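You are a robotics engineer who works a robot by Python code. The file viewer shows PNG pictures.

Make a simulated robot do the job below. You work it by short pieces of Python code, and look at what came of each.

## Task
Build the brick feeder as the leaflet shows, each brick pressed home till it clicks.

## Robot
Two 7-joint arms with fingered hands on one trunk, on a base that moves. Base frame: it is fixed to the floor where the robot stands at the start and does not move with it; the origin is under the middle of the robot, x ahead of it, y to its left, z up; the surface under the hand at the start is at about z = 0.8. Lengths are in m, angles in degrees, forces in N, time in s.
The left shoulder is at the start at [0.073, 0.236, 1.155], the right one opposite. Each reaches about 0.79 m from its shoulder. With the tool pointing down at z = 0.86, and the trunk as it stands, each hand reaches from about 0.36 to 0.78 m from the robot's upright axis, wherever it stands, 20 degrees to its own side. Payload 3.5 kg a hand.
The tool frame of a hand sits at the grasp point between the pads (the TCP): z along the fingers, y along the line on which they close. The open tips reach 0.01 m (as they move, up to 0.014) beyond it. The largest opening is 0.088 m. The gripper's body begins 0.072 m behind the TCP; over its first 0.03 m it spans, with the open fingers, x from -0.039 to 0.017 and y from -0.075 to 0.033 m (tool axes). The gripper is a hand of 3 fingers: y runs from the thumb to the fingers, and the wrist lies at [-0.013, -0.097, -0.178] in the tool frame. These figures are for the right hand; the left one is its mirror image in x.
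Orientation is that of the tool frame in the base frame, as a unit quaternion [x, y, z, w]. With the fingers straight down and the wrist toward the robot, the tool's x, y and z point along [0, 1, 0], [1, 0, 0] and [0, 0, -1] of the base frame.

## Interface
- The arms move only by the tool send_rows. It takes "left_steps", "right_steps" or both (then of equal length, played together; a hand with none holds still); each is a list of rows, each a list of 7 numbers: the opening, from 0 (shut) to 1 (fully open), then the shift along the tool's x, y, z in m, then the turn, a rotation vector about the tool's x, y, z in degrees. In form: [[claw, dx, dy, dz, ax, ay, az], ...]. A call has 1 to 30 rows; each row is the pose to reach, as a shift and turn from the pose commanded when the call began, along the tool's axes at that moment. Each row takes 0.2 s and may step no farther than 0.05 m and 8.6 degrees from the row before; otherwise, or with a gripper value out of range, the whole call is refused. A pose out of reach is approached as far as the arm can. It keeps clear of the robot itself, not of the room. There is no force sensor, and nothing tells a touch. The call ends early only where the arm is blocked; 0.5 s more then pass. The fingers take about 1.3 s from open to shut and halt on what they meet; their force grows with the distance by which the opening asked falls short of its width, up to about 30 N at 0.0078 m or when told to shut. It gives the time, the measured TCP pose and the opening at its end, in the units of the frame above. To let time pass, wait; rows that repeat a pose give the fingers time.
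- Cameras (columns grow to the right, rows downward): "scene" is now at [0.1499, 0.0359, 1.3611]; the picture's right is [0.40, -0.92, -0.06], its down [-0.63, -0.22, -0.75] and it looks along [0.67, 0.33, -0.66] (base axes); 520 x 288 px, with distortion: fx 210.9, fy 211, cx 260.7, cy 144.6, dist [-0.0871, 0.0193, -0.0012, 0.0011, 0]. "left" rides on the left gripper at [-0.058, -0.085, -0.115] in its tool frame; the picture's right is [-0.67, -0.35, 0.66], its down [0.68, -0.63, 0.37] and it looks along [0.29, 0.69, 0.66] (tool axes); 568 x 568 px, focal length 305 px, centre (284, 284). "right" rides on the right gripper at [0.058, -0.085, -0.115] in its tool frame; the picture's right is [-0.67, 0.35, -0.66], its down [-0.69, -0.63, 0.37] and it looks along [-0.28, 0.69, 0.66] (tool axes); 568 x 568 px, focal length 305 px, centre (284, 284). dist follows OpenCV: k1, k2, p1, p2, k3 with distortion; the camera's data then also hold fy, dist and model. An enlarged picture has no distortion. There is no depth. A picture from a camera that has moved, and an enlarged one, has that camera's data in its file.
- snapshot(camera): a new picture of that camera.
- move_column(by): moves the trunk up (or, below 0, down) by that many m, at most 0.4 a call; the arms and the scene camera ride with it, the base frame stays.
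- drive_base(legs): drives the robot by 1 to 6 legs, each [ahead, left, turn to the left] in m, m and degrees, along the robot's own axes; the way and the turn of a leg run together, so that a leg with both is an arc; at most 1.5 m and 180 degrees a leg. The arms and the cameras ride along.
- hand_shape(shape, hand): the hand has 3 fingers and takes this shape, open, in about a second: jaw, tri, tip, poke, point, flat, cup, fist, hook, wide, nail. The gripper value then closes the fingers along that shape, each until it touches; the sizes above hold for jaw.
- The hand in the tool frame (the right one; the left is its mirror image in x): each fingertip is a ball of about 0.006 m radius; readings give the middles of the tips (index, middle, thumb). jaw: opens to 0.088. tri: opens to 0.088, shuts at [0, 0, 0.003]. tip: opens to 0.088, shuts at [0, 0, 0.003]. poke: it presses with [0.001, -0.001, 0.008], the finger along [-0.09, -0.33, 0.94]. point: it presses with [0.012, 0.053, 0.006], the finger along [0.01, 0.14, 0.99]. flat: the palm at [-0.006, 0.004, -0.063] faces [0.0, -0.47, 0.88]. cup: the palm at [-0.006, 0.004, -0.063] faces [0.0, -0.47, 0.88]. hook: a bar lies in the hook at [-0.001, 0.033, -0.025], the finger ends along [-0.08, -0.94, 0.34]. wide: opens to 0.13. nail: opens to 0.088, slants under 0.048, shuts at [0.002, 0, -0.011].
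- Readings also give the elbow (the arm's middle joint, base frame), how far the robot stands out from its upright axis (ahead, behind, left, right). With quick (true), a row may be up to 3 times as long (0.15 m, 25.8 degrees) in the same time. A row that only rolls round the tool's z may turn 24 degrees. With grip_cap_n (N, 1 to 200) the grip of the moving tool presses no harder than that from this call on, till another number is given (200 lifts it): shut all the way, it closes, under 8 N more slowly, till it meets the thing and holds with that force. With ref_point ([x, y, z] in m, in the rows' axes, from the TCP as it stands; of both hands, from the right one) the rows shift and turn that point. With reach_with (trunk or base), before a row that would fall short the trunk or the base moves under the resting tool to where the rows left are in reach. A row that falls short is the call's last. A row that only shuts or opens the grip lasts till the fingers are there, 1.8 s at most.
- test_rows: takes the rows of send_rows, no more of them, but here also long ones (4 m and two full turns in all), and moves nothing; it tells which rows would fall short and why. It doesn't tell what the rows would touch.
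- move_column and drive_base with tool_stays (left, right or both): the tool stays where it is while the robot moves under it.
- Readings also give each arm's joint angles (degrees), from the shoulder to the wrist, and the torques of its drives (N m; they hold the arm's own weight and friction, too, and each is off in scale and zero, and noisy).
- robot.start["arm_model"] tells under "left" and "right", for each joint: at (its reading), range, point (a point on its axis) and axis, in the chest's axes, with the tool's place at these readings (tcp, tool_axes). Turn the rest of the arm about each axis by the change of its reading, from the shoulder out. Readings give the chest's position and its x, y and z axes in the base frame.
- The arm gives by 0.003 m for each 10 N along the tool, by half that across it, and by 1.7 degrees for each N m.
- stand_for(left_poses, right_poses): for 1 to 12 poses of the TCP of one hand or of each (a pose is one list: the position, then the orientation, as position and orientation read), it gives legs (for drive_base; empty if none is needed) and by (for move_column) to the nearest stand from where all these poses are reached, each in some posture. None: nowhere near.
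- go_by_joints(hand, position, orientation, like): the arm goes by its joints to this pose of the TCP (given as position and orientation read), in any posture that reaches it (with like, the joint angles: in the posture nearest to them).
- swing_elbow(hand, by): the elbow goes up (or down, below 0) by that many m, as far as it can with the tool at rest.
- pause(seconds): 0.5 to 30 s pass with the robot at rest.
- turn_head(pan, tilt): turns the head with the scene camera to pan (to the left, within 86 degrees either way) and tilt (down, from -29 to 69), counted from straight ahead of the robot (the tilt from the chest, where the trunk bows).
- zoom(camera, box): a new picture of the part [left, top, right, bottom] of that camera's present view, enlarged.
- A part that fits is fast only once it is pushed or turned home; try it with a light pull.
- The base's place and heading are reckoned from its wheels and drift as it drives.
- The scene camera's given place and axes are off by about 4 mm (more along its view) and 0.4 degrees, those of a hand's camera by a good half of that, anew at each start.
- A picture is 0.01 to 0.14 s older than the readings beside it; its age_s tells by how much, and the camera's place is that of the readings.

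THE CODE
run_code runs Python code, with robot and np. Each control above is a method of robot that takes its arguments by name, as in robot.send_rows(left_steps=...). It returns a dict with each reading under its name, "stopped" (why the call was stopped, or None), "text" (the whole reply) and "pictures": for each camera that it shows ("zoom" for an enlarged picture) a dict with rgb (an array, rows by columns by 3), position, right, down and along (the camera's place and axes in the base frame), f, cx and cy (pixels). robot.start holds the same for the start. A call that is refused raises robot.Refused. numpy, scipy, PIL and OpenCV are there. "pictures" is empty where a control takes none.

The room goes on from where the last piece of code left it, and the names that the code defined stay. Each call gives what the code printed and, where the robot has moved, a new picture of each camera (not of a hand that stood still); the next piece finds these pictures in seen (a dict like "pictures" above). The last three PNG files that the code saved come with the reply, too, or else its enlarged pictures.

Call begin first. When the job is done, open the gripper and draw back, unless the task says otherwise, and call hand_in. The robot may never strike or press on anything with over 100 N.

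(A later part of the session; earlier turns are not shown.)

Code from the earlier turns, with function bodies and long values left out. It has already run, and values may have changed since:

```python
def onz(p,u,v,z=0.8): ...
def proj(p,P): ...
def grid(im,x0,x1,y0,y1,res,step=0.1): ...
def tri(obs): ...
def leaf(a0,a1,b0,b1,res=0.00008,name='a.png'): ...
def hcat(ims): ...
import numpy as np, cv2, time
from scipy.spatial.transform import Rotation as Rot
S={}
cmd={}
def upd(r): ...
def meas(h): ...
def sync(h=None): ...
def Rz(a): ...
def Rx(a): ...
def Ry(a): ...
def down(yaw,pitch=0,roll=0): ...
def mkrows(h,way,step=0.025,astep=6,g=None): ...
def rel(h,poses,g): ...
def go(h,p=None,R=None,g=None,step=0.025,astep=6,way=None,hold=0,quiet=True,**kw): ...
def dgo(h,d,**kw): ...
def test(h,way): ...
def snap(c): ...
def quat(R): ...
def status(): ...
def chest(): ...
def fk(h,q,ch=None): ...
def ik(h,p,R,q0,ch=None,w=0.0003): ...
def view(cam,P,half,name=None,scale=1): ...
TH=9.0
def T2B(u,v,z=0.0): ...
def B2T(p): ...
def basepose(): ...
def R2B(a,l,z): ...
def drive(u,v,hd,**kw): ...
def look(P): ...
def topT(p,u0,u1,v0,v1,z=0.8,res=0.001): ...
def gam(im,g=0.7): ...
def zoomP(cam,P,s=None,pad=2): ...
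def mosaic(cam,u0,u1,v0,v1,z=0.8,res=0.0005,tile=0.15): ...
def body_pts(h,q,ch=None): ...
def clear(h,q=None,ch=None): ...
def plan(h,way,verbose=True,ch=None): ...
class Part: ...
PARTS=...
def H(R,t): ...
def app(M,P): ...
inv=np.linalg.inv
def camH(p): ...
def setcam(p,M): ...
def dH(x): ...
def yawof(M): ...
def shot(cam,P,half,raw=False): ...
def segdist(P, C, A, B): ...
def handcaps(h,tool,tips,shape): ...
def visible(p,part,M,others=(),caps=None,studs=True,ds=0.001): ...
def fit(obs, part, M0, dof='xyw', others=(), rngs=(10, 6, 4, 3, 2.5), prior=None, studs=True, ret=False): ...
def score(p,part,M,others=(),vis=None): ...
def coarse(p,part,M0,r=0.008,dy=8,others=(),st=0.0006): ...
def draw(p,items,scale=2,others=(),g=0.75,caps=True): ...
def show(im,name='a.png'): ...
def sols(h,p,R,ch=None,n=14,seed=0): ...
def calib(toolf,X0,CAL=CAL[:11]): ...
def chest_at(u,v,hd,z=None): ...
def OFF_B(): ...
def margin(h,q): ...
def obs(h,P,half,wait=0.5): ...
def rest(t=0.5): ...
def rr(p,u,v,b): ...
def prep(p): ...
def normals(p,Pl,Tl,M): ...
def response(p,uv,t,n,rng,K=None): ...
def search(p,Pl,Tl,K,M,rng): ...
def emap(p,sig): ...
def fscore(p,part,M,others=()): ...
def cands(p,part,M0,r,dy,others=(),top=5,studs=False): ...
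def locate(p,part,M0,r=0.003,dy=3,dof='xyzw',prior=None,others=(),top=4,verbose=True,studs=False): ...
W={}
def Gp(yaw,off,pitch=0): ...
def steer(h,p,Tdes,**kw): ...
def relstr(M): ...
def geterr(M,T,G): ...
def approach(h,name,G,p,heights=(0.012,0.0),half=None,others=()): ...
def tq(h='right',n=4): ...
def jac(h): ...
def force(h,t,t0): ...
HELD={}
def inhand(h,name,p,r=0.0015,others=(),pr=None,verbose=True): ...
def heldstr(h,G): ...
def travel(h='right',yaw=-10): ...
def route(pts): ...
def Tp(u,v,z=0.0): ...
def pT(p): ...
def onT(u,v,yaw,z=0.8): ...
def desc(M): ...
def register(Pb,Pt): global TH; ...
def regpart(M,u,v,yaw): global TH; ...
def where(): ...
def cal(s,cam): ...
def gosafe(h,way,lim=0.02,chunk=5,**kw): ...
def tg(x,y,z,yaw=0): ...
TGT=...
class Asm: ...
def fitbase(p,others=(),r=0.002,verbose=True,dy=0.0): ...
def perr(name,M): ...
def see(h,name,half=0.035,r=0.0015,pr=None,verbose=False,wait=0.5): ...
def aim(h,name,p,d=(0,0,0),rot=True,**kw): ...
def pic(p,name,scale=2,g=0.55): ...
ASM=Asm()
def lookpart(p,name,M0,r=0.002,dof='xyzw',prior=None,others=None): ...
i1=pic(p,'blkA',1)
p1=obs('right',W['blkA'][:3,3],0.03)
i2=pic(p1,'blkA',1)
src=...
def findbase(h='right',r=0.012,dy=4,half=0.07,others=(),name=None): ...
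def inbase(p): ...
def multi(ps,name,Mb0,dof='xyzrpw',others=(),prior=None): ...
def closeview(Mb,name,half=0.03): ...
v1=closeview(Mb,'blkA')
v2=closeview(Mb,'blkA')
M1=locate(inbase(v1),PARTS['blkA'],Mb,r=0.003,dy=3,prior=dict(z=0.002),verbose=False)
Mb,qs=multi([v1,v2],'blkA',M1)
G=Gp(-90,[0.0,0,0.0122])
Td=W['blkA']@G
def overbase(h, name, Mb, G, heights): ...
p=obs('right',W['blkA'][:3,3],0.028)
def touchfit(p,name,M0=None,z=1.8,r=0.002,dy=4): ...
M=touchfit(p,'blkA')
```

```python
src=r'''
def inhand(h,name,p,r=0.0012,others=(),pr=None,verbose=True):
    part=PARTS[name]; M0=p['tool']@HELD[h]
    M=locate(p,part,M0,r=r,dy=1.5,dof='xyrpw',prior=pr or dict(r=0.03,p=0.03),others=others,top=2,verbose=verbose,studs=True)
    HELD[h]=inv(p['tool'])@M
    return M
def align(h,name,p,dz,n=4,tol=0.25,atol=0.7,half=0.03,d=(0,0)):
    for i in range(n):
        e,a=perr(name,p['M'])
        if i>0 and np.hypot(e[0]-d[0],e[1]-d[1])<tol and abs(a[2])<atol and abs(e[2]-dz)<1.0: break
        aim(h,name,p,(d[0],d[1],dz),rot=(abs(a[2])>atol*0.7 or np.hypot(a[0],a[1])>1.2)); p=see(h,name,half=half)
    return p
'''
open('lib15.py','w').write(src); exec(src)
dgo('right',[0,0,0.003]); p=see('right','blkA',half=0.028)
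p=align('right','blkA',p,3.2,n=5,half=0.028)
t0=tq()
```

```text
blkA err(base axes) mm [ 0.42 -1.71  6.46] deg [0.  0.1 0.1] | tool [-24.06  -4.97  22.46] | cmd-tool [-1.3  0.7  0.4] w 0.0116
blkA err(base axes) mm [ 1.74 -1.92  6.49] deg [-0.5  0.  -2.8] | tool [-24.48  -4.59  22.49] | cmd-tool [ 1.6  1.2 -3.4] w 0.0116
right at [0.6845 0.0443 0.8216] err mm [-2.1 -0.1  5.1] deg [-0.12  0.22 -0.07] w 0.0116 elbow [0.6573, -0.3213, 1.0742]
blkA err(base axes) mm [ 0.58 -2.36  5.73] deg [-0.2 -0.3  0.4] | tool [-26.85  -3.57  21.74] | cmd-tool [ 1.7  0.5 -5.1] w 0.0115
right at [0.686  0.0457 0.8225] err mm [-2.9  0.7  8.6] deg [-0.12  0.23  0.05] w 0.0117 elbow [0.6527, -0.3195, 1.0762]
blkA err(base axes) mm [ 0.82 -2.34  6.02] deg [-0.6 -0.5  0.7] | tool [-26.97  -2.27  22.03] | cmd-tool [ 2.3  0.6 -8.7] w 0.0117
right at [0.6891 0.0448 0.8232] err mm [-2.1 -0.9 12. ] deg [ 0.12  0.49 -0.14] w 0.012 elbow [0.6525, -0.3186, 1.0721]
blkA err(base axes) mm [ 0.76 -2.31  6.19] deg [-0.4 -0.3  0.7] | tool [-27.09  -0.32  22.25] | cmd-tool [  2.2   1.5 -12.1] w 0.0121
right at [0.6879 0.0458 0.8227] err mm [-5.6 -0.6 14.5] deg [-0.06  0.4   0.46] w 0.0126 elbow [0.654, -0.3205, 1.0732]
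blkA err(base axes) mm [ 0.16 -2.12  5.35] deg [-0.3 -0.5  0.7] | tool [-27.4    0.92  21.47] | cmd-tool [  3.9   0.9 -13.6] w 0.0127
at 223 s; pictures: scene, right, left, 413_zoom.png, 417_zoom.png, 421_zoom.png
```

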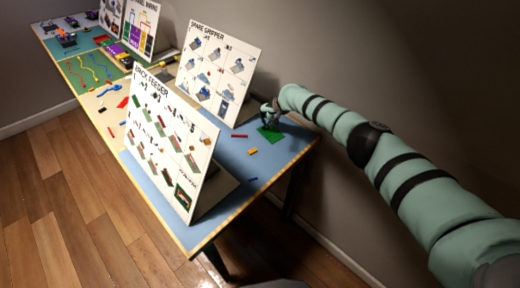

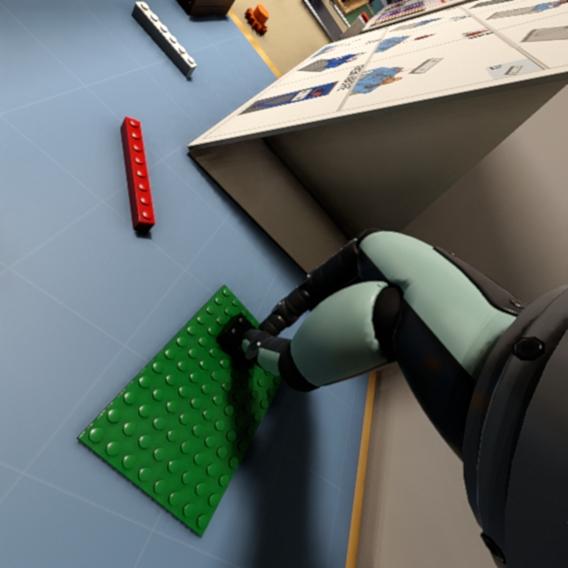

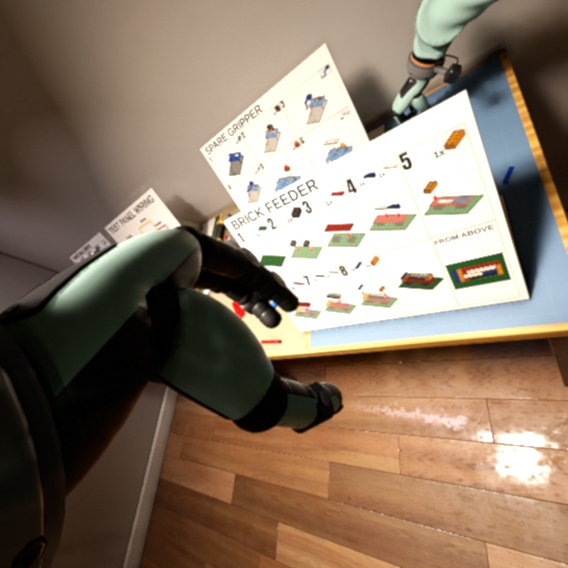

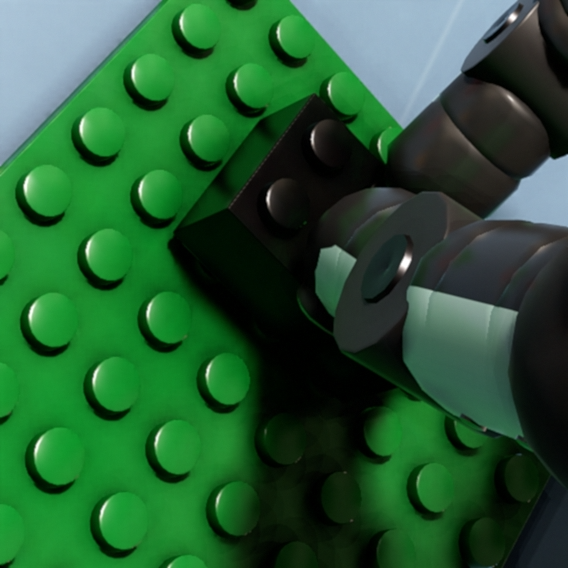

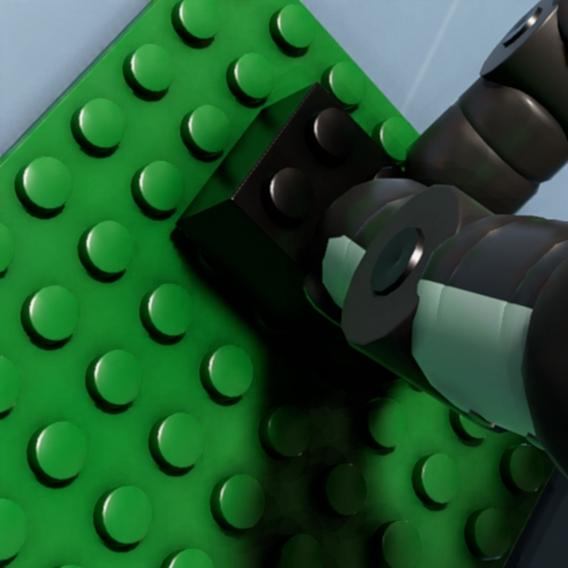

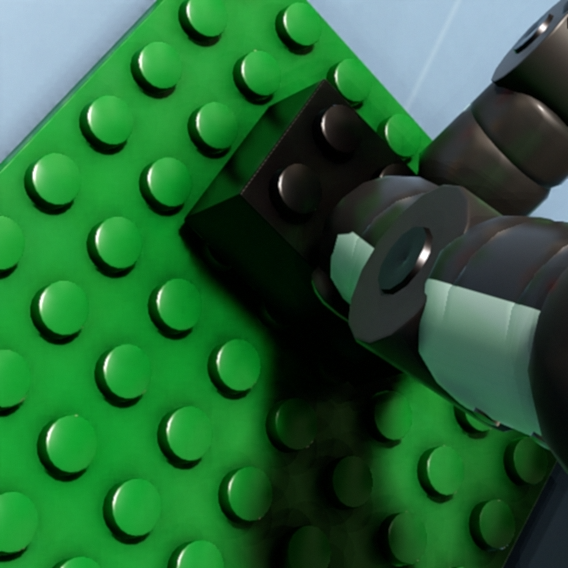

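```python
print('F',force('right',t0,np.array([16.005,5.,1.885,1.54,0.23,0.31,0.08])))
pm=p['tool'][:3,3]
go('right',pm+[0,0,-0.003],step=0.006); dgo('right',[0,0,0.025],step=0.008); go('right',g=0.32,hold=1)
def inspect(name,Mb,yaws=(85,25),others=()):
    ps=[]
    for k,yw in enumerate(yaws):
        c=(W['base']@Mb)[:3,3]; R=down(TH+yw); off=R@np.array([-0.018,0.012,-0.05])
        if not gosafe('right',[(c+off,R)]): break
        if k==0: findbase(others=[(PARTS[name],W['base']@Mb)])
        ps.append(closeview(Mb,name,half=max(0.03,PARTS[name].a+0.012)))
    M1=locate(inbase(ps[0]),PARTS[name],Mb,r=0.004,dy=5,prior=dict(z=0.002),verbose=False,others=others)
    Mb,qs=multi(ps,name,M1,others=others)
    show(hcat([draw(q,[(ASM,np.eye(4),(255,255,0)),(PARTS[name],Mb)],1,others=[(PARTS[name],Mb)]+list(others),g=0.55) for q in qs]))
    return Mb
Mb=inspect('blkA',tg(-26,-5,5,-88))
```

```text
F [  4.9984   8.4461 -27.8488]
right at [0.6878 0.0445 0.8228] err mm [-1.7 -0.9  3.9] deg [-0.29  0.39  0.11] w 0.0118 elbow [0.6627, -0.326, 1.0751]
plan q [ 76.  27. -62.  31. 100. -50.  -5.] err 0.0 {'SG': (0.03, 'palm'), 'wall': (0.039, 'wrist')}
arrived q [75.4, 28.3, -62.7, 34.2, 98.7, -50.2, -2.6] {'SG': (0.03, 'palm'), 'wall': (0.04, 'wrist')}
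asm T(0.6945 -0.1105 0.8003) yawT -98.27 pitch 0.00 roll 0.00 {'n': 1386, 'inl': 1211, 'rms': 0.68, 'sig': array([0.04, 0.04, 0.13, 0.06])} [0.84, 0.84, 0.84, 0.84]
plan q [ 78.  27. -73.  48.  66. -77. 100.] err 0.0 {'SG': (0.038, 'palm'), 'wall': (0.062, 'palm'), 'BF': (0.137, 'wrist')}
arrived q [80.4, 28.4, -79.2, 49.7, 69.9, -75.9, 102.3] {'SG': (0.048, 'palm'), 'wall': (0.066, 'palm'), 'BF': (0.133, 'wrist')}
blkA multi err [-3.47  0.48  1.92] [ 0.3 -1.4  6.9] {'n': 394, 'inl': 330, 'rms': 0.62, 'sig': array([0.07, 0.05, 0.08, 0.3 , 0.42, 0.17])} [0.8, 0.89]
at 232 s; pictures: scene, right, left, a.png
```

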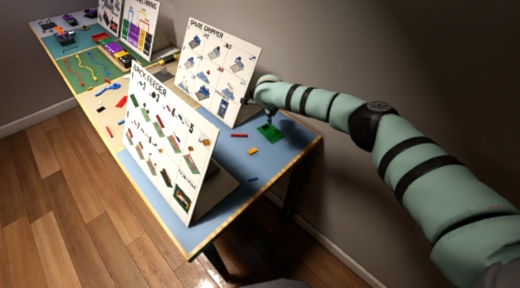

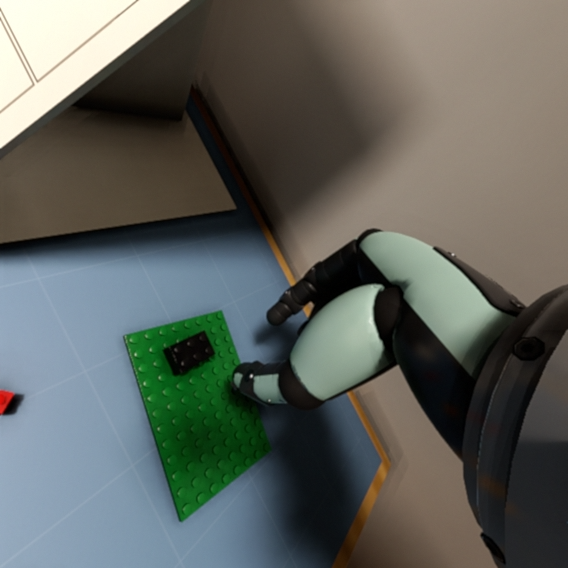

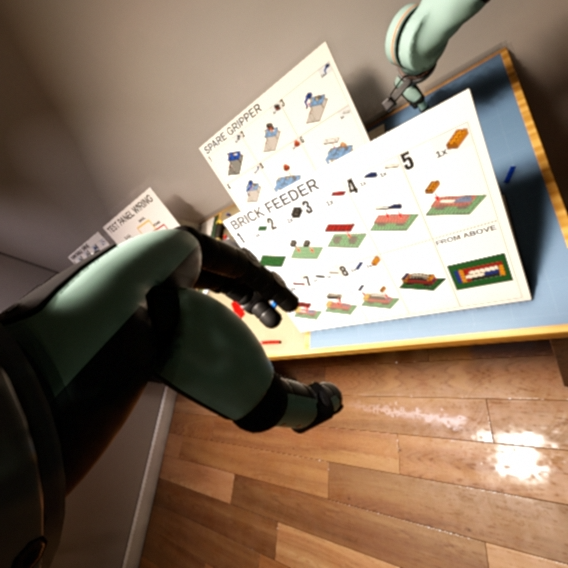

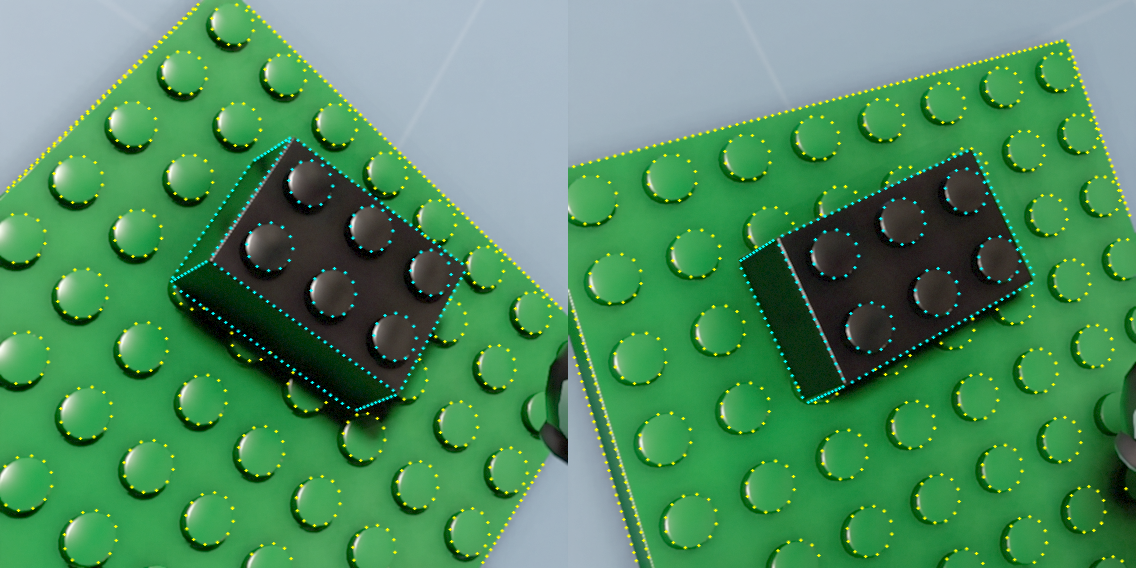

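```python
src=r'''
class Trouble(Exception): pass
def see(h,name,half=0.035,r=0.0012,pr=None,verbose=False,wait=0.5,guard=True):
    ctr=(W['base']@TGT[name])[:3,3]*0.5+0.5*app(H(cmd[h][1],cmd[h][0]),HELD[h][:3,3])
    p=obs(h,ctr,half,wait); part=PARTS[name]; H0=HELD[h].copy(); B0=W['base'].copy()
    fitbase(p,[(part,p['tool']@HELD[h])],verbose=verbose)
    M=inhand(h,name,p,r=r,others=[],pr=pr,verbose=verbose); p['M']=M; p['B']=W['base'].copy(); W[name]=M
    e,a=perr(name,M); T=inv(W['base'])@p['tool']; sc=fscore(p,part,M); sb=fscore(p,ASM,W['base'],[(part,M)])
    slip=np.linalg.norm(HELD[h][:3,3]-H0[:3,3])*1000; sa=np.degrees(Rot.from_matrix(HELD[h][:3,:3]@H0[:3,:3].T).magnitude())
    print('%s err mm %s deg %s | sc %.2f/%.2f slip %.2f/%.1f | tool %s | cmd-tool %s w %.4f'%(name,np.round(e,2),np.round(a,1),sc,sb,slip,sa,np.round(T[:3,3]*1000,1),np.round((cmd[h][0]-p['tool'][:3,3])*1000,1),p['w']))
    global LAST; LAST=p
    if guard and (slip>1.0 or sc<0.45 or sb<0.5):
        show(pic(p,name)); HELD[h]=H0; raise Trouble('slip or poor fit')
    return p
def align(h,name,p,dz,n=4,tol=0.25,atol=0.7,half=0.03,d=(0,0)):
    for i in range(n):
        e,a=perr(name,p['M'])
        if np.hypot(e[0]-d[0],e[1]-d[1])<tol and abs(a[2])<atol and abs(e[2]-dz)<1.0: break
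        aim(h,name,p,(d[0],d[1],dz),rot=(abs(a[2])>atol*0.7 or np.hypot(a[0],a[1])>1.2)); p=see(h,name,half=half)
        if perr(name,p['M'])[0][2]-dz>2.2: show(pic(p,name)); raise Trouble('does not come down')
    return p
'''
open('lib16.py','w').write(src); exec(src)
W['blkA']=W['base']@Mb
G=Gp(-90,[0.0,0,0.0111]); Td=W['blkA']@G
gosafe('right',[(Td[:3,3]+[0,0,0.03],Td[:3,:3])])
p=overbase('right','blkA',Mb,G,[0.008,0.0,0.0])
```

```text
plan q [ 74.  29. -62.  39.  97. -52.  -2.] err 0.0 {'BF': (0.147, 'wrist'), 'SG': (0.03, 'palm'), 'wall': (0.051, 'wrist')}
arrived q [74.1, 30.5, -65.4, 41.1, 98.4, -50.3, -0.5] {'SG': (0.031, 'palm'), 'wall': (0.055, 'wrist')}
  err mm [ 0.86  1.02 28.72] deg [-0.07  0.14 -0.16] {'SG': (0.032, 'palm'), 'wall': (0.055, 'wrist')}
  err mm [-0.79  0.25  7.93] deg [ 0.1  -0.03  0.25] {'SG': (0.035, 'palm'), 'wall': (0.052, 'wrist')}
  err mm [1.06 0.25 0.46] deg [ 0.26 -0.01 -0.28] {'SG': (0.036, 'palm'), 'wall': (0.055, 'wrist')}
  err mm [-0.34 -0.34  0.17] deg [-0.1  -0.33  0.26] {'SG': (0.037, 'palm'), 'wall': (0.052, 'wrist')}
at 240 s; pictures: scene, right, 452_zoom.png, 456_zoom.png, 460_zoom.png
```

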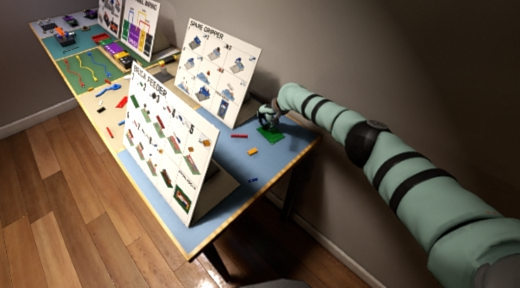

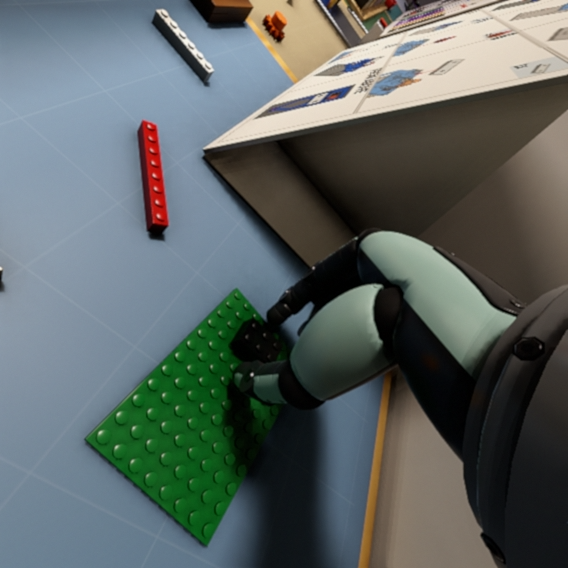

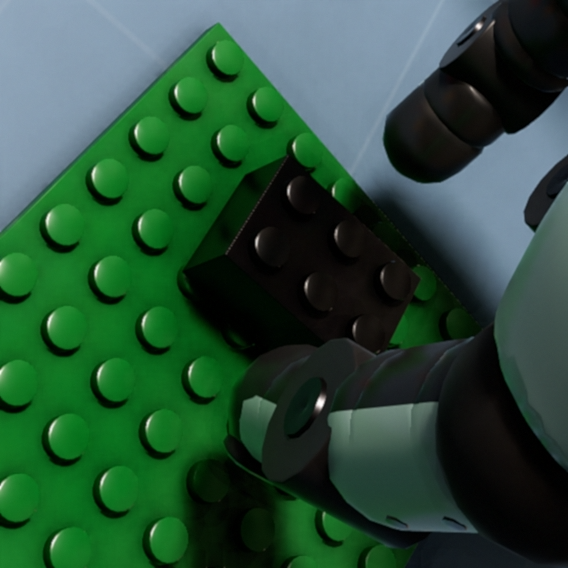

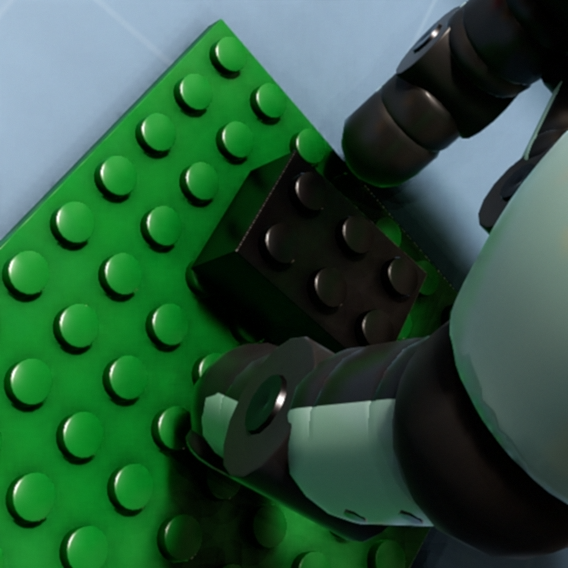

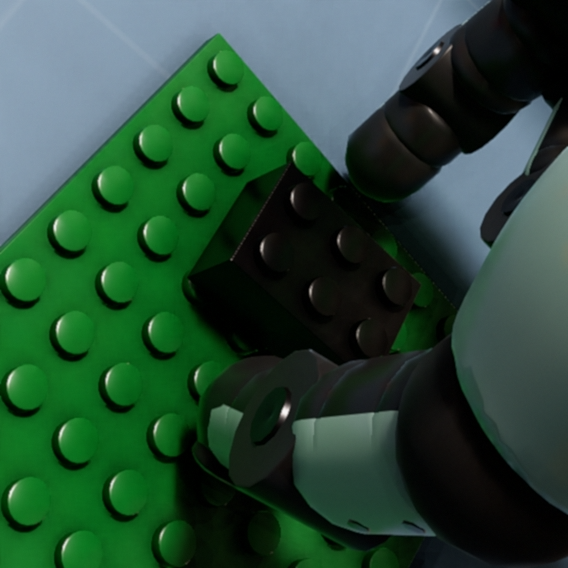

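```python
go('right',g=0.0,hold=2,grip_cap_n=8)
p=obs('right',W['blkA'][:3,3],0.028); print(S['right_grip_width'],S['right_fingertips'])
M=touchfit(p,'blkA'); HELD['right']=inv(p['tool'])@M; print(relstr(HELD['right']@G)); i1=pic(p,'blkA',1)
dgo('right',[0,0,0.003]); p=see('right','blkA',half=0.028,guard=False); print(S['right_fingertips'])
show(hcat([i1,pic(p,'blkA',1)]))
```

```text
0.01 [[0.0006, 0.0091, 0.0032], [-0.0073, -0.0029, -0.0473], [-0.0002, -0.0138, 0.0016]]
blkA touch err [-2.5   0.45  1.8 ] [-0.   0.   9.6] sc 0.86 | tool [-28.05  -3.29  16.5 ] base T(0.6947 -0.1106 0.7998) yawT -98.
mm [ 0.45 -1.5   0.44] deg [-1.3  -0.16 -2.37]
blkA err mm [-2.14 -0.47  4.72] deg [-0.1  0.8  8.3] | sc 0.86/0.81 slip 0.36/1.5 | tool [-27.8  -3.9  19.4] | cmd-tool [0.6 0.2 0.4] w 0.0091
[[0.0006, 0.0091, 0.0032], [-0.0072, -0.0025, -0.0491], [-0.0004, -0.0136, 0.0024]]
at 243 s; pictures: scene, right, a.png
```

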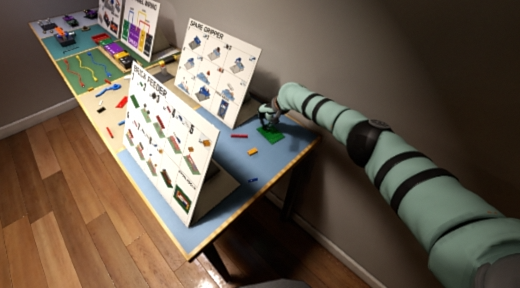

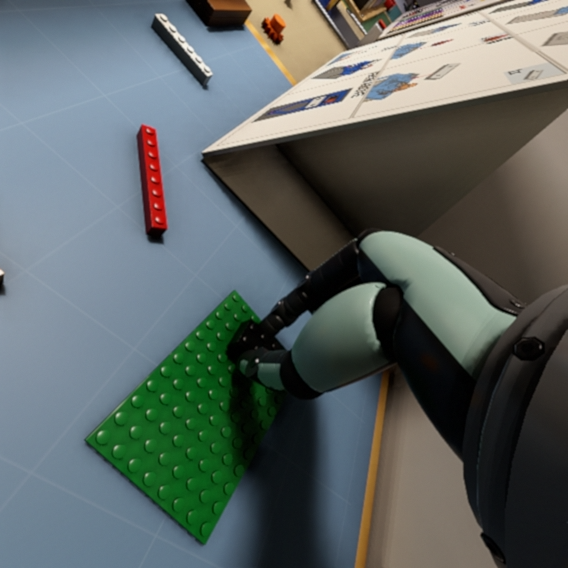

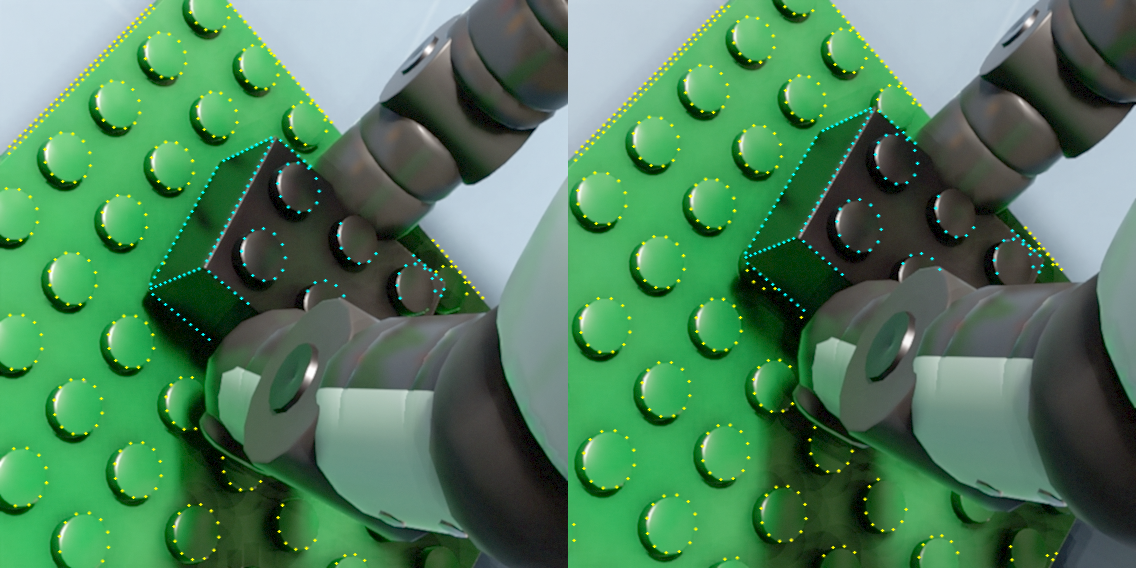

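```python
p=align('right','blkA',p,3.3,n=6,half=0.028)
t0=tq()
show(pic(p,'blkA',1))
```

```text
blkA err mm [0.18 0.88 3.97] deg [0.3 0.5 0.1] | sc 0.87/0.81 slip 0.03/0.2 | tool [-25.4  -2.4  18.7] | cmd-tool [-0.8 -0.2 -0.5] w 0.0091
blkA err mm [-0.34 -0.1   2.59] deg [0.3 0.5 0.2] | sc 0.87/0.82 slip 0.01/0.1 | tool [-25.9  -3.3  17.3] | cmd-tool [0.4 1.1 0.6] w 0.0091
blkA err mm [ 1.22 -0.16  3.54] deg [0.3 0.5 0.1] | sc 0.85/0.81 slip 0.02/0.1 | tool [-24.4  -3.4  18.2] | cmd-tool [-0.4  1.2 -0.2] w 0.0091
blkA err mm [-0.98 -0.61  3.13] deg [ 0.2  0.2 -3.5] | sc 0.71/0.82 slip 0.85/3.7 | tool [-25.8  -3.7  17.8] | cmd-tool [0.7 1.4 0.6] w 0.0086
blkA err mm [0.66 0.24 3.64] deg [-0.  -0.3 -1.8] | sc 0.74/0.81 slip 0.17/1.4 | tool [-24.3  -2.7  18.3] | cmd-tool [-0.3  1.8  0. ] w 0.0086
blkA err mm [-0.79  0.09  2.45] deg [ 0.1 -0.5  1. ] | sc 0.78/0.82 slip 0.29/1.0 | tool [-25.6  -3.2  17.1] | cmd-tool [0.2 1.1 1.3] w 0.0086
at 252 s; pictures: scene, right, a.png
```

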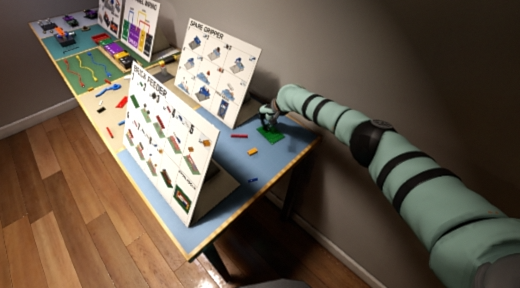

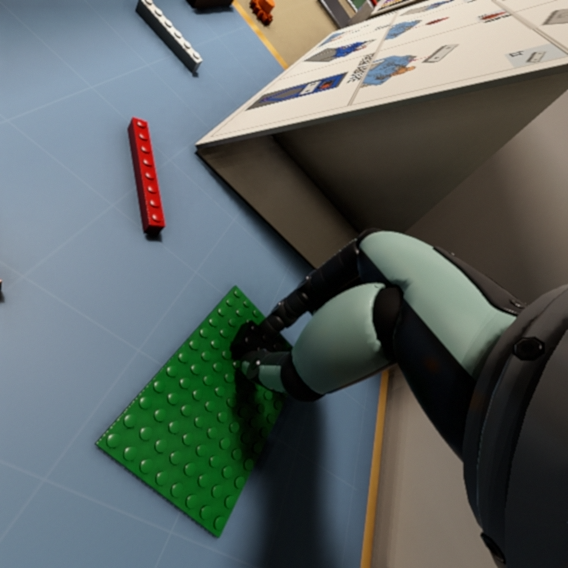

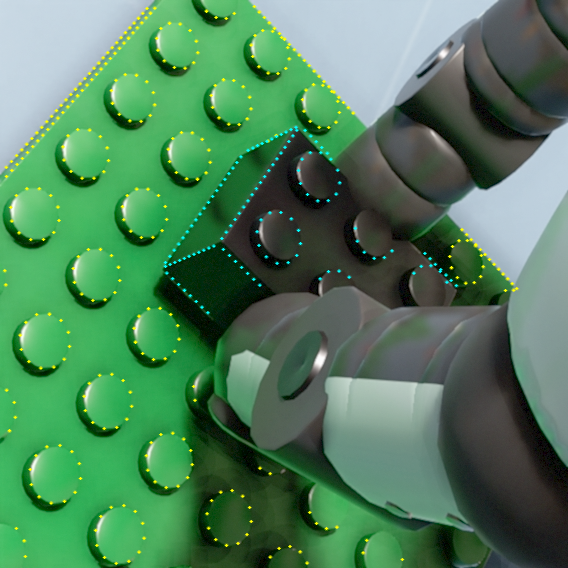

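```python
dgo('right',[0,0,0.004])
def toolpos(wait=0.5):
    p=obs('right',(W['base']@TGT['blkA'])[:3,3],0.03,wait)
    W['base'],info=fit(p,ASM,W['base'],'xyzw',[(PARTS['blkA'],p['tool']@HELD['right'])],rngs=(12,6,3,2),prior=dict(z=0.002),studs=True) if False else (fitbase(p,[(PARTS['blkA'],p['tool']@HELD['right'])],verbose=False),0)
    return (inv(W['base'])@p['tool'])[:3,3]*1000
Bx=W['base'][:3,:3].copy()
a0=toolpos(); c0=cmd['right'][0].copy()
for d in [(0.25,0,0)]*6+[(-0.25,0,0)]*6+[(0,0.25,0)]*5+[(0,0,0)]*2:
    dgo('right',Bx@np.array(d)/1000); a=toolpos()
    print(np.round(Bx.T@(cmd['right'][0]-c0)*1000,2),np.round(a-a0,2),S['right_joint angles'],S['chest position'],S['clock'])
show(np.zeros((8,8,3),np.uint8))
```

```text
[ 0.25 -0.    0.  ] [ 0.05 -0.01  0.08] [72.5, 28.0, -65.1, 37.5, 95.8, -47.9, 0.3] [0.252, -0.5021, 1.1706] 253.7
[ 0.5 -0.   0. ] [1.27 0.57 0.53] [72.4, 28.4, -65.1, 38.0, 95.7, -47.9, 0.6] [0.252, -0.502, 1.1706] 254.6
[ 0.75 -0.    0.  ] [1.24 0.44 0.58] [72.4, 28.4, -65.1, 38.0, 95.7, -47.9, 0.6] [0.252, -0.5021, 1.1706] 255.4
[ 1. -0.  0.] [1.27 0.48 0.56] [72.4, 28.4, -65.1, 38.0, 95.7, -47.9, 0.6] [0.252, -0.5021, 1.1706] 256.2
[ 1.25 -0.    0.  ] [1.27 0.48 0.57] [72.4, 28.4, -65.1, 38.0, 95.7, -47.9, 0.6] [0.252, -0.5021, 1.1706] 257.0
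[ 1.5 -0.   0. ] [1.27 0.47 0.58] [72.4, 28.4, -65.1, 38.0, 95.7, -47.9, 0.6] [0.252, -0.5021, 1.1706] 258.0
[ 1.25 -0.    0.  ] [1.28 0.48 0.61] [72.4, 28.4, -65.1, 38.0, 95.7, -47.9, 0.6] [0.252, -0.5021, 1.1706] 258.8
[ 1. -0.  0.] [0.81 0.75 0.74] [72.5, 28.2, -65.0, 37.6, 95.8, -48.0, 0.3] [0.252, -0.5021, 1.1706] 259.8
[ 0.75 -0.    0.  ] [0.81 0.83 0.73] [72.5, 28.2, -65.0, 37.6, 95.8, -48.0, 0.3] [0.252, -0.5021, 1.1706] 260.6
[ 0.5 -0.   0. ] [0.78 0.79 0.68] [72.5, 28.2, -65.0, 37.6, 95.8, -48.0, 0.3] [0.252, -0.5021, 1.1706] 261.4
[ 0.25 -0.    0.  ] [0.81 0.81 0.71] [72.5, 28.2, -65.0, 37.6, 95.8, -48.0, 0.3] [0.252, -0.5021, 1.1706] 262.2
[0. 0. 0.] [-0.21  0.29  0.96] [72.6, 27.8, -64.9, 37.0, 96.0, -48.0, -0.1] [0.252, -0.5021, 1.1706] 263.2
[0.   0.25 0.  ] [-0.28  0.36  0.84] [72.6, 27.8, -64.9, 37.0, 96.0, -48.0, -0.1] [0.252, -0.502, 1.1706] 264.0
[0.  0.5 0. ] [-0.31  0.34  0.8 ] [72.6, 27.8, -64.9, 37.0, 96.0, -48.0, -0.1] [0.252, -0.502, 1.1706] 264.8
[0.   0.75 0.  ] [-0.32  0.35  0.81] [72.6, 27.8, -64.9, 37.0, 96.0, -48.0, -0.1] [0.252, -0.502, 1.1706] 265.6
[0. 1. 0.] [-0.2   1.47  0.86] [72.6, 27.8, -64.7, 36.7, 96.1, -48.1, -0.4] [0.252, -0.502, 1.1706] 266.6
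[0.   1.25 0.  ] [-0.2   1.5   0.88] [72.6, 27.8, -64.7, 36.7, 96.1, -48.1, -0.4] [0.252, -0.502, 1.1706] 267.4
[0.   1.25 0.  ] [-0.19  1.49  0.89] [72.6, 27.8, -64.7, 36.7, 96.1, -48.1, -0.4] [0.252, -0.502, 1.1706] 268.2
[0.   1.25 0.  ] [-0.19  1.49  0.89] [72.6, 27.8, -64.7, 36.7, 96.1, -48.1, -0.4] [0.252, -0.502, 1.1706] 269.0
at 269 s; pictures: scene, right, a.png
```

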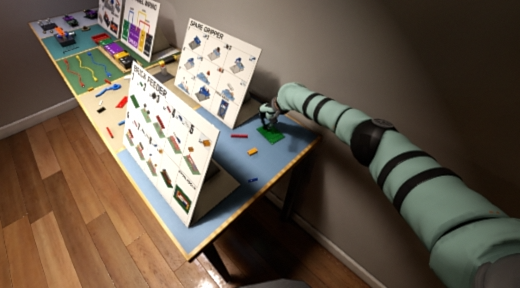

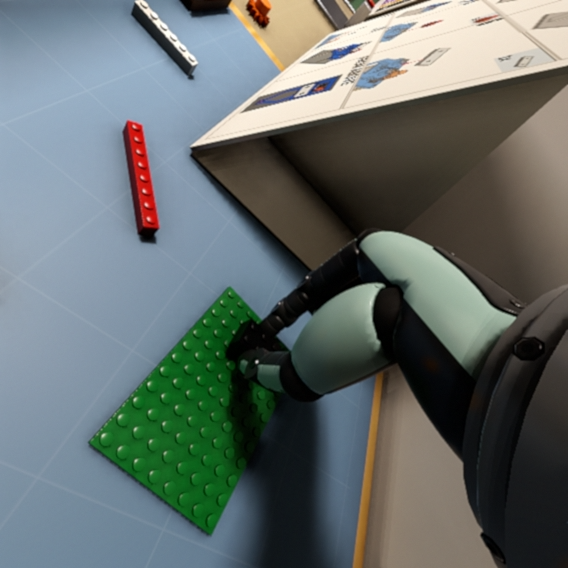

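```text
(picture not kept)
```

```python
c1=cmd['right'][0].copy(); a1=toolpos()
for d in [(0,0,0)]*5+[(0.4,0,0)]*3+[(0,-0.4,0)]*3:
    tgt=c1+Bx@np.array(d)/1000
    go('right',way=[(tgt+[0,0,0.003],None),(tgt+[0,0,0.003],None),(tgt,None)]); a=toolpos()
    print(d,np.round(a-a1,2),np.round(Bx.T@(meas('right')[0]-c1)*1000,1),S['right_joint angles'])
show(np.zeros((8,8,3),np.uint8))
```

```text
(0, 0, 0) [-0.44  0.09  0.83] [ 0.  -0.5  0. ] [72.7, 27.9, -64.7, 37.0, 96.0, -48.2, -0.2]
(0, 0, 0) [0.09 0.01 1.01] [ 0.3 -0.5  0. ] [72.6, 28.0, -64.6, 37.2, 95.9, -48.3, 0.0]
(0, 0, 0) [ 0.52  0.19 -0.08] [ 0.9 -0.2 -1. ] [72.5, 27.8, -64.4, 36.7, 95.9, -48.2, -0.5]
(0, 0, 0) [-0.36 -0.01  0.38] [-0.  -1.2 -1. ] [72.6, 27.6, -64.3, 36.5, 95.9, -48.3, -0.6]
(0, 0, 0) [-0.17  0.14  0.  ] [ 0.3 -1.1 -1.4] [72.5, 27.6, -64.2, 36.5, 95.8, -48.3, -0.5]
(0.4, 0, 0) [ 0.03 -0.09  0.43] [ 1.6 -1.1 -0.9] [72.5, 27.8, -64.2, 36.9, 95.6, -48.3, -0.3]
(0.4, 0, 0) [ 0.6  -0.76  0.35] [ 1.7 -1.2 -0.6] [72.3, 28.1, -64.3, 37.7, 95.2, -48.3, 0.5]
(0.4, 0, 0) [0.38 0.21 0.5 ] [ 0.8 -0.3 -1.3] [72.4, 27.9, -64.0, 37.0, 95.5, -48.4, -0.2]
(0, -0.4, 0) [ 0.38 -0.77 -0.01] [ 0.9 -1.9  0.3] [73.2, 28.0, -67.4, 36.8, 98.1, -47.0, -0.5]
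(0, -0.4, 0) [ 0.6  -0.66  0.19] [ 0.6 -0.8  0.1] [73.2, 28.2, -67.3, 37.0, 97.9, -47.0, -0.3]
(0, -0.4, 0) [-0.27 -1.3  -0.43] [ 0.2 -1.9 -1.4] [73.2, 27.7, -67.1, 36.3, 98.0, -47.0, -0.7]
at 286 s; pictures: scene, a.png
```

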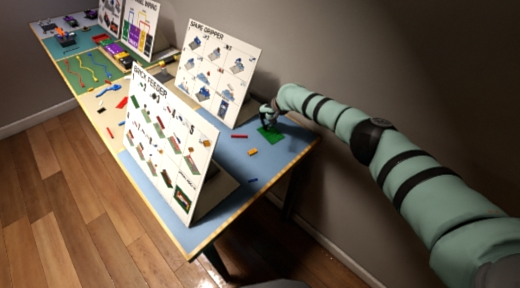

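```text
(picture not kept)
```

```python
p=obs('right',app(H(cmd['right'][1],cmd['right'][0]),HELD['right'][:3,3]),0.025)
fitbase(p,[(PARTS['blkA'],p['tool']@HELD['right'])],verbose=False); p['B']=W['base'].copy()
best=None
for rx in(-8,-4,0,4,8):
    M0=p['tool']@HELD['right']@H(np.eye(3),[0,0,0.008])@H(Rx(rx),[0,0,0])@H(np.eye(3),[0,0,-0.008])
    M=locate(p,PARTS['blkA'],M0,r=0.0015,dy=3,dof='xyrpw',prior=dict(r=0.1,p=0.1),verbose=False,top=2,studs=True); s=fscore(p,PARTS['blkA'],M); print(rx,round(s,2),perr('blkA',M))
    if best is None or s>best[0]: best=(s,M)
p['M']=best[1]; HELD['right']=inv(p['tool'])@p['M']; print(S['right_fingertips'],S['right_grip_width'],app(inv(HELD['right']),p['tips'])*1000)
show(pic(p,'blkA',2))
```

```text
-8 0.71 (array([-1.0249, -0.131 ,  6.1043]), array([-1.2169,  4.9927,  3.1567]))
-4 0.85 (array([-0.7168, -0.0119,  6.0523]), array([-1.4884, -1.5081,  2.5359]))
0 0.85 (array([-0.5181,  0.0802,  6.0392]), array([-0.0555, -2.7583,  2.3918]))
4 0.86 (array([-0.4807,  0.074 ,  6.0651]), array([-0.0518, -2.8803,  2.4018]))
8 0.78 (array([-0.1748, -0.0187,  6.1298]), array([-0.5462, -4.8569,  2.1525]))
[[0.0007, 0.0095, 0.0044], [-0.0071, -0.0028, -0.0504], [-0.0002, -0.0143, 0.0021]] 0.0095 [[  0.0283 -10.8016   7.3196]
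 [ -7.8775   2.2873  61.9213]
 [ -1.5609  13.0007   9.182 ]]
at 286 s; pictures: scene, a.png
```

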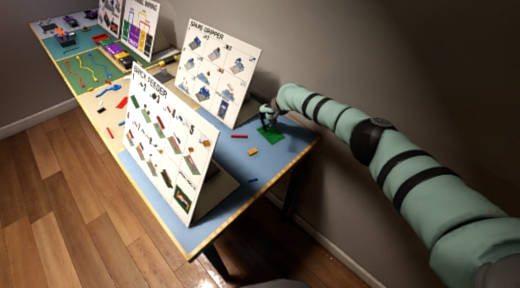

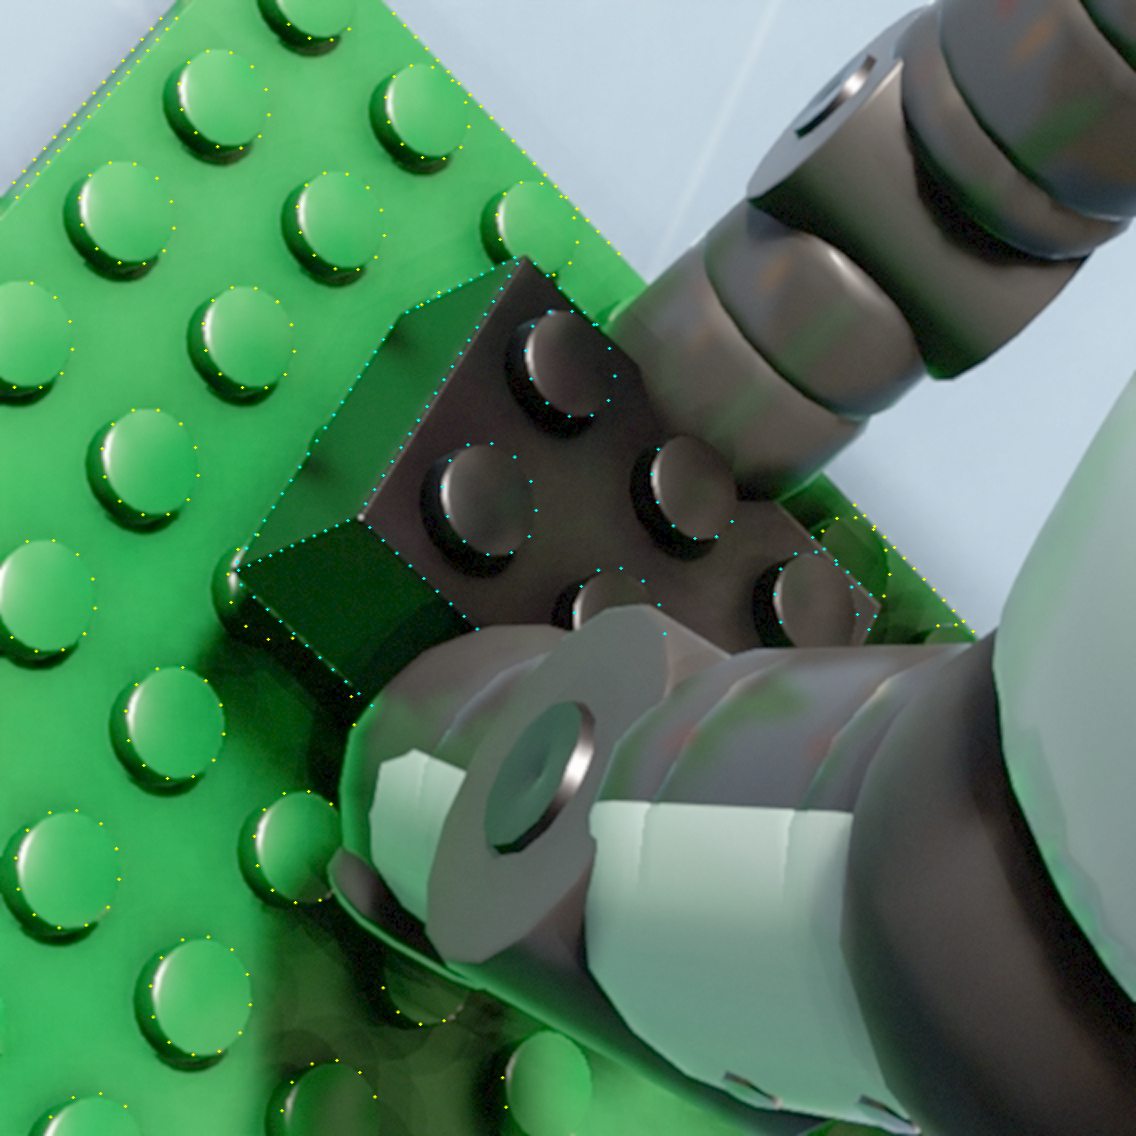

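```python
src=r'''
def hop(h,tgt,R=None,up=0.003):
    top=tgt+[0,0,up]; c=cmd[h][0].copy(); c[2]=max(c[2],top[2]); top[2]=c[2]
    return go(h,way=[(c,None),(c,None),(top,R),(top,None),(top,None),(tgt,None)])
def touchfit(p,name,M0=None,z=1.8,r=0.0015,dy=3,pr=0.01):
    M0=W[name] if M0 is None else M0
    fitbase(p,[(PARTS[name],M0)],verbose=False); p['B']=W['base'].copy()
    Mb=inv(W['base'])@M0; Mb=H(Rz(yawof(Mb)),[Mb[0,3],Mb[1,3],TGT[name][2,3]+z/1000])
    M=locate(p,PARTS[name],W['base']@Mb,r=r,dy=dy,dof='xyrpw',prior=dict(r=pr,p=pr),verbose=False,top=3,studs=True); p['M']=M; W[name]=M
    e,a=perr(name,M); T=inv(W['base'])@p['tool']; p['sc']=fscore(p,PARTS[name],M)
    print(name,'touch err',np.round(e,2),np.round(a,1),'sc %.2f'%p['sc'],'| tool',np.round(T[:3,3]*1000,2),'cmd-tool',np.round((p['cmd'][0]-p['tool'][:3,3])*1000,1),'base',desc(W['base'])[:34]); return M
def tsee(h,name,half=0.028,z=1.8,**kw):
    p=obs(h,(W['base']@TGT[name])[:3,3]+[0,0,0.005],half); touchfit(p,name,p['tool']@HELD[h],z=z,**kw); return p
def Fnow(h='right',n=2): return np.round(force(h,tq(h,n),T0[h]),1)
T0={}
'''
open('lib17.py','w').write(src); exec(src)
aim('right','blkA',p,(0,0,4)); p=see('right','blkA',half=0.028); T0['right']=tq()
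e,a=perr('blkA',p['M']); Bx=W['base'][:3,:3]
tgt=cmd['right'][0]-Bx@(e-[0,0,0.7])/1000
hop('right',tgt); p=tsee('right','blkA'); print(Fnow())
show(pic(p,'blkA',2))
```

```text
blkA err mm [ 0.78 -0.65  4.  ] deg [-0.3 -0.2 -0.1] | sc 0.85/0.80 slip 0.01/0.2 | tool [-24.5  -3.7  18.7] | cmd-tool [1.2 1.4 1.2] w 0.0095
blkA touch err [0.15 0.48 1.8 ] [-0.  -0.1  1.6] sc 0.83 | tool [-25.65  -2.8   15.62] cmd-tool [0.4 0.9 1.7] base T(0.6957 -0.1113 0.8000) yawT -98.
[ 0.   0.2 -0.1]
at 293 s; pictures: scene, right, a.png
```

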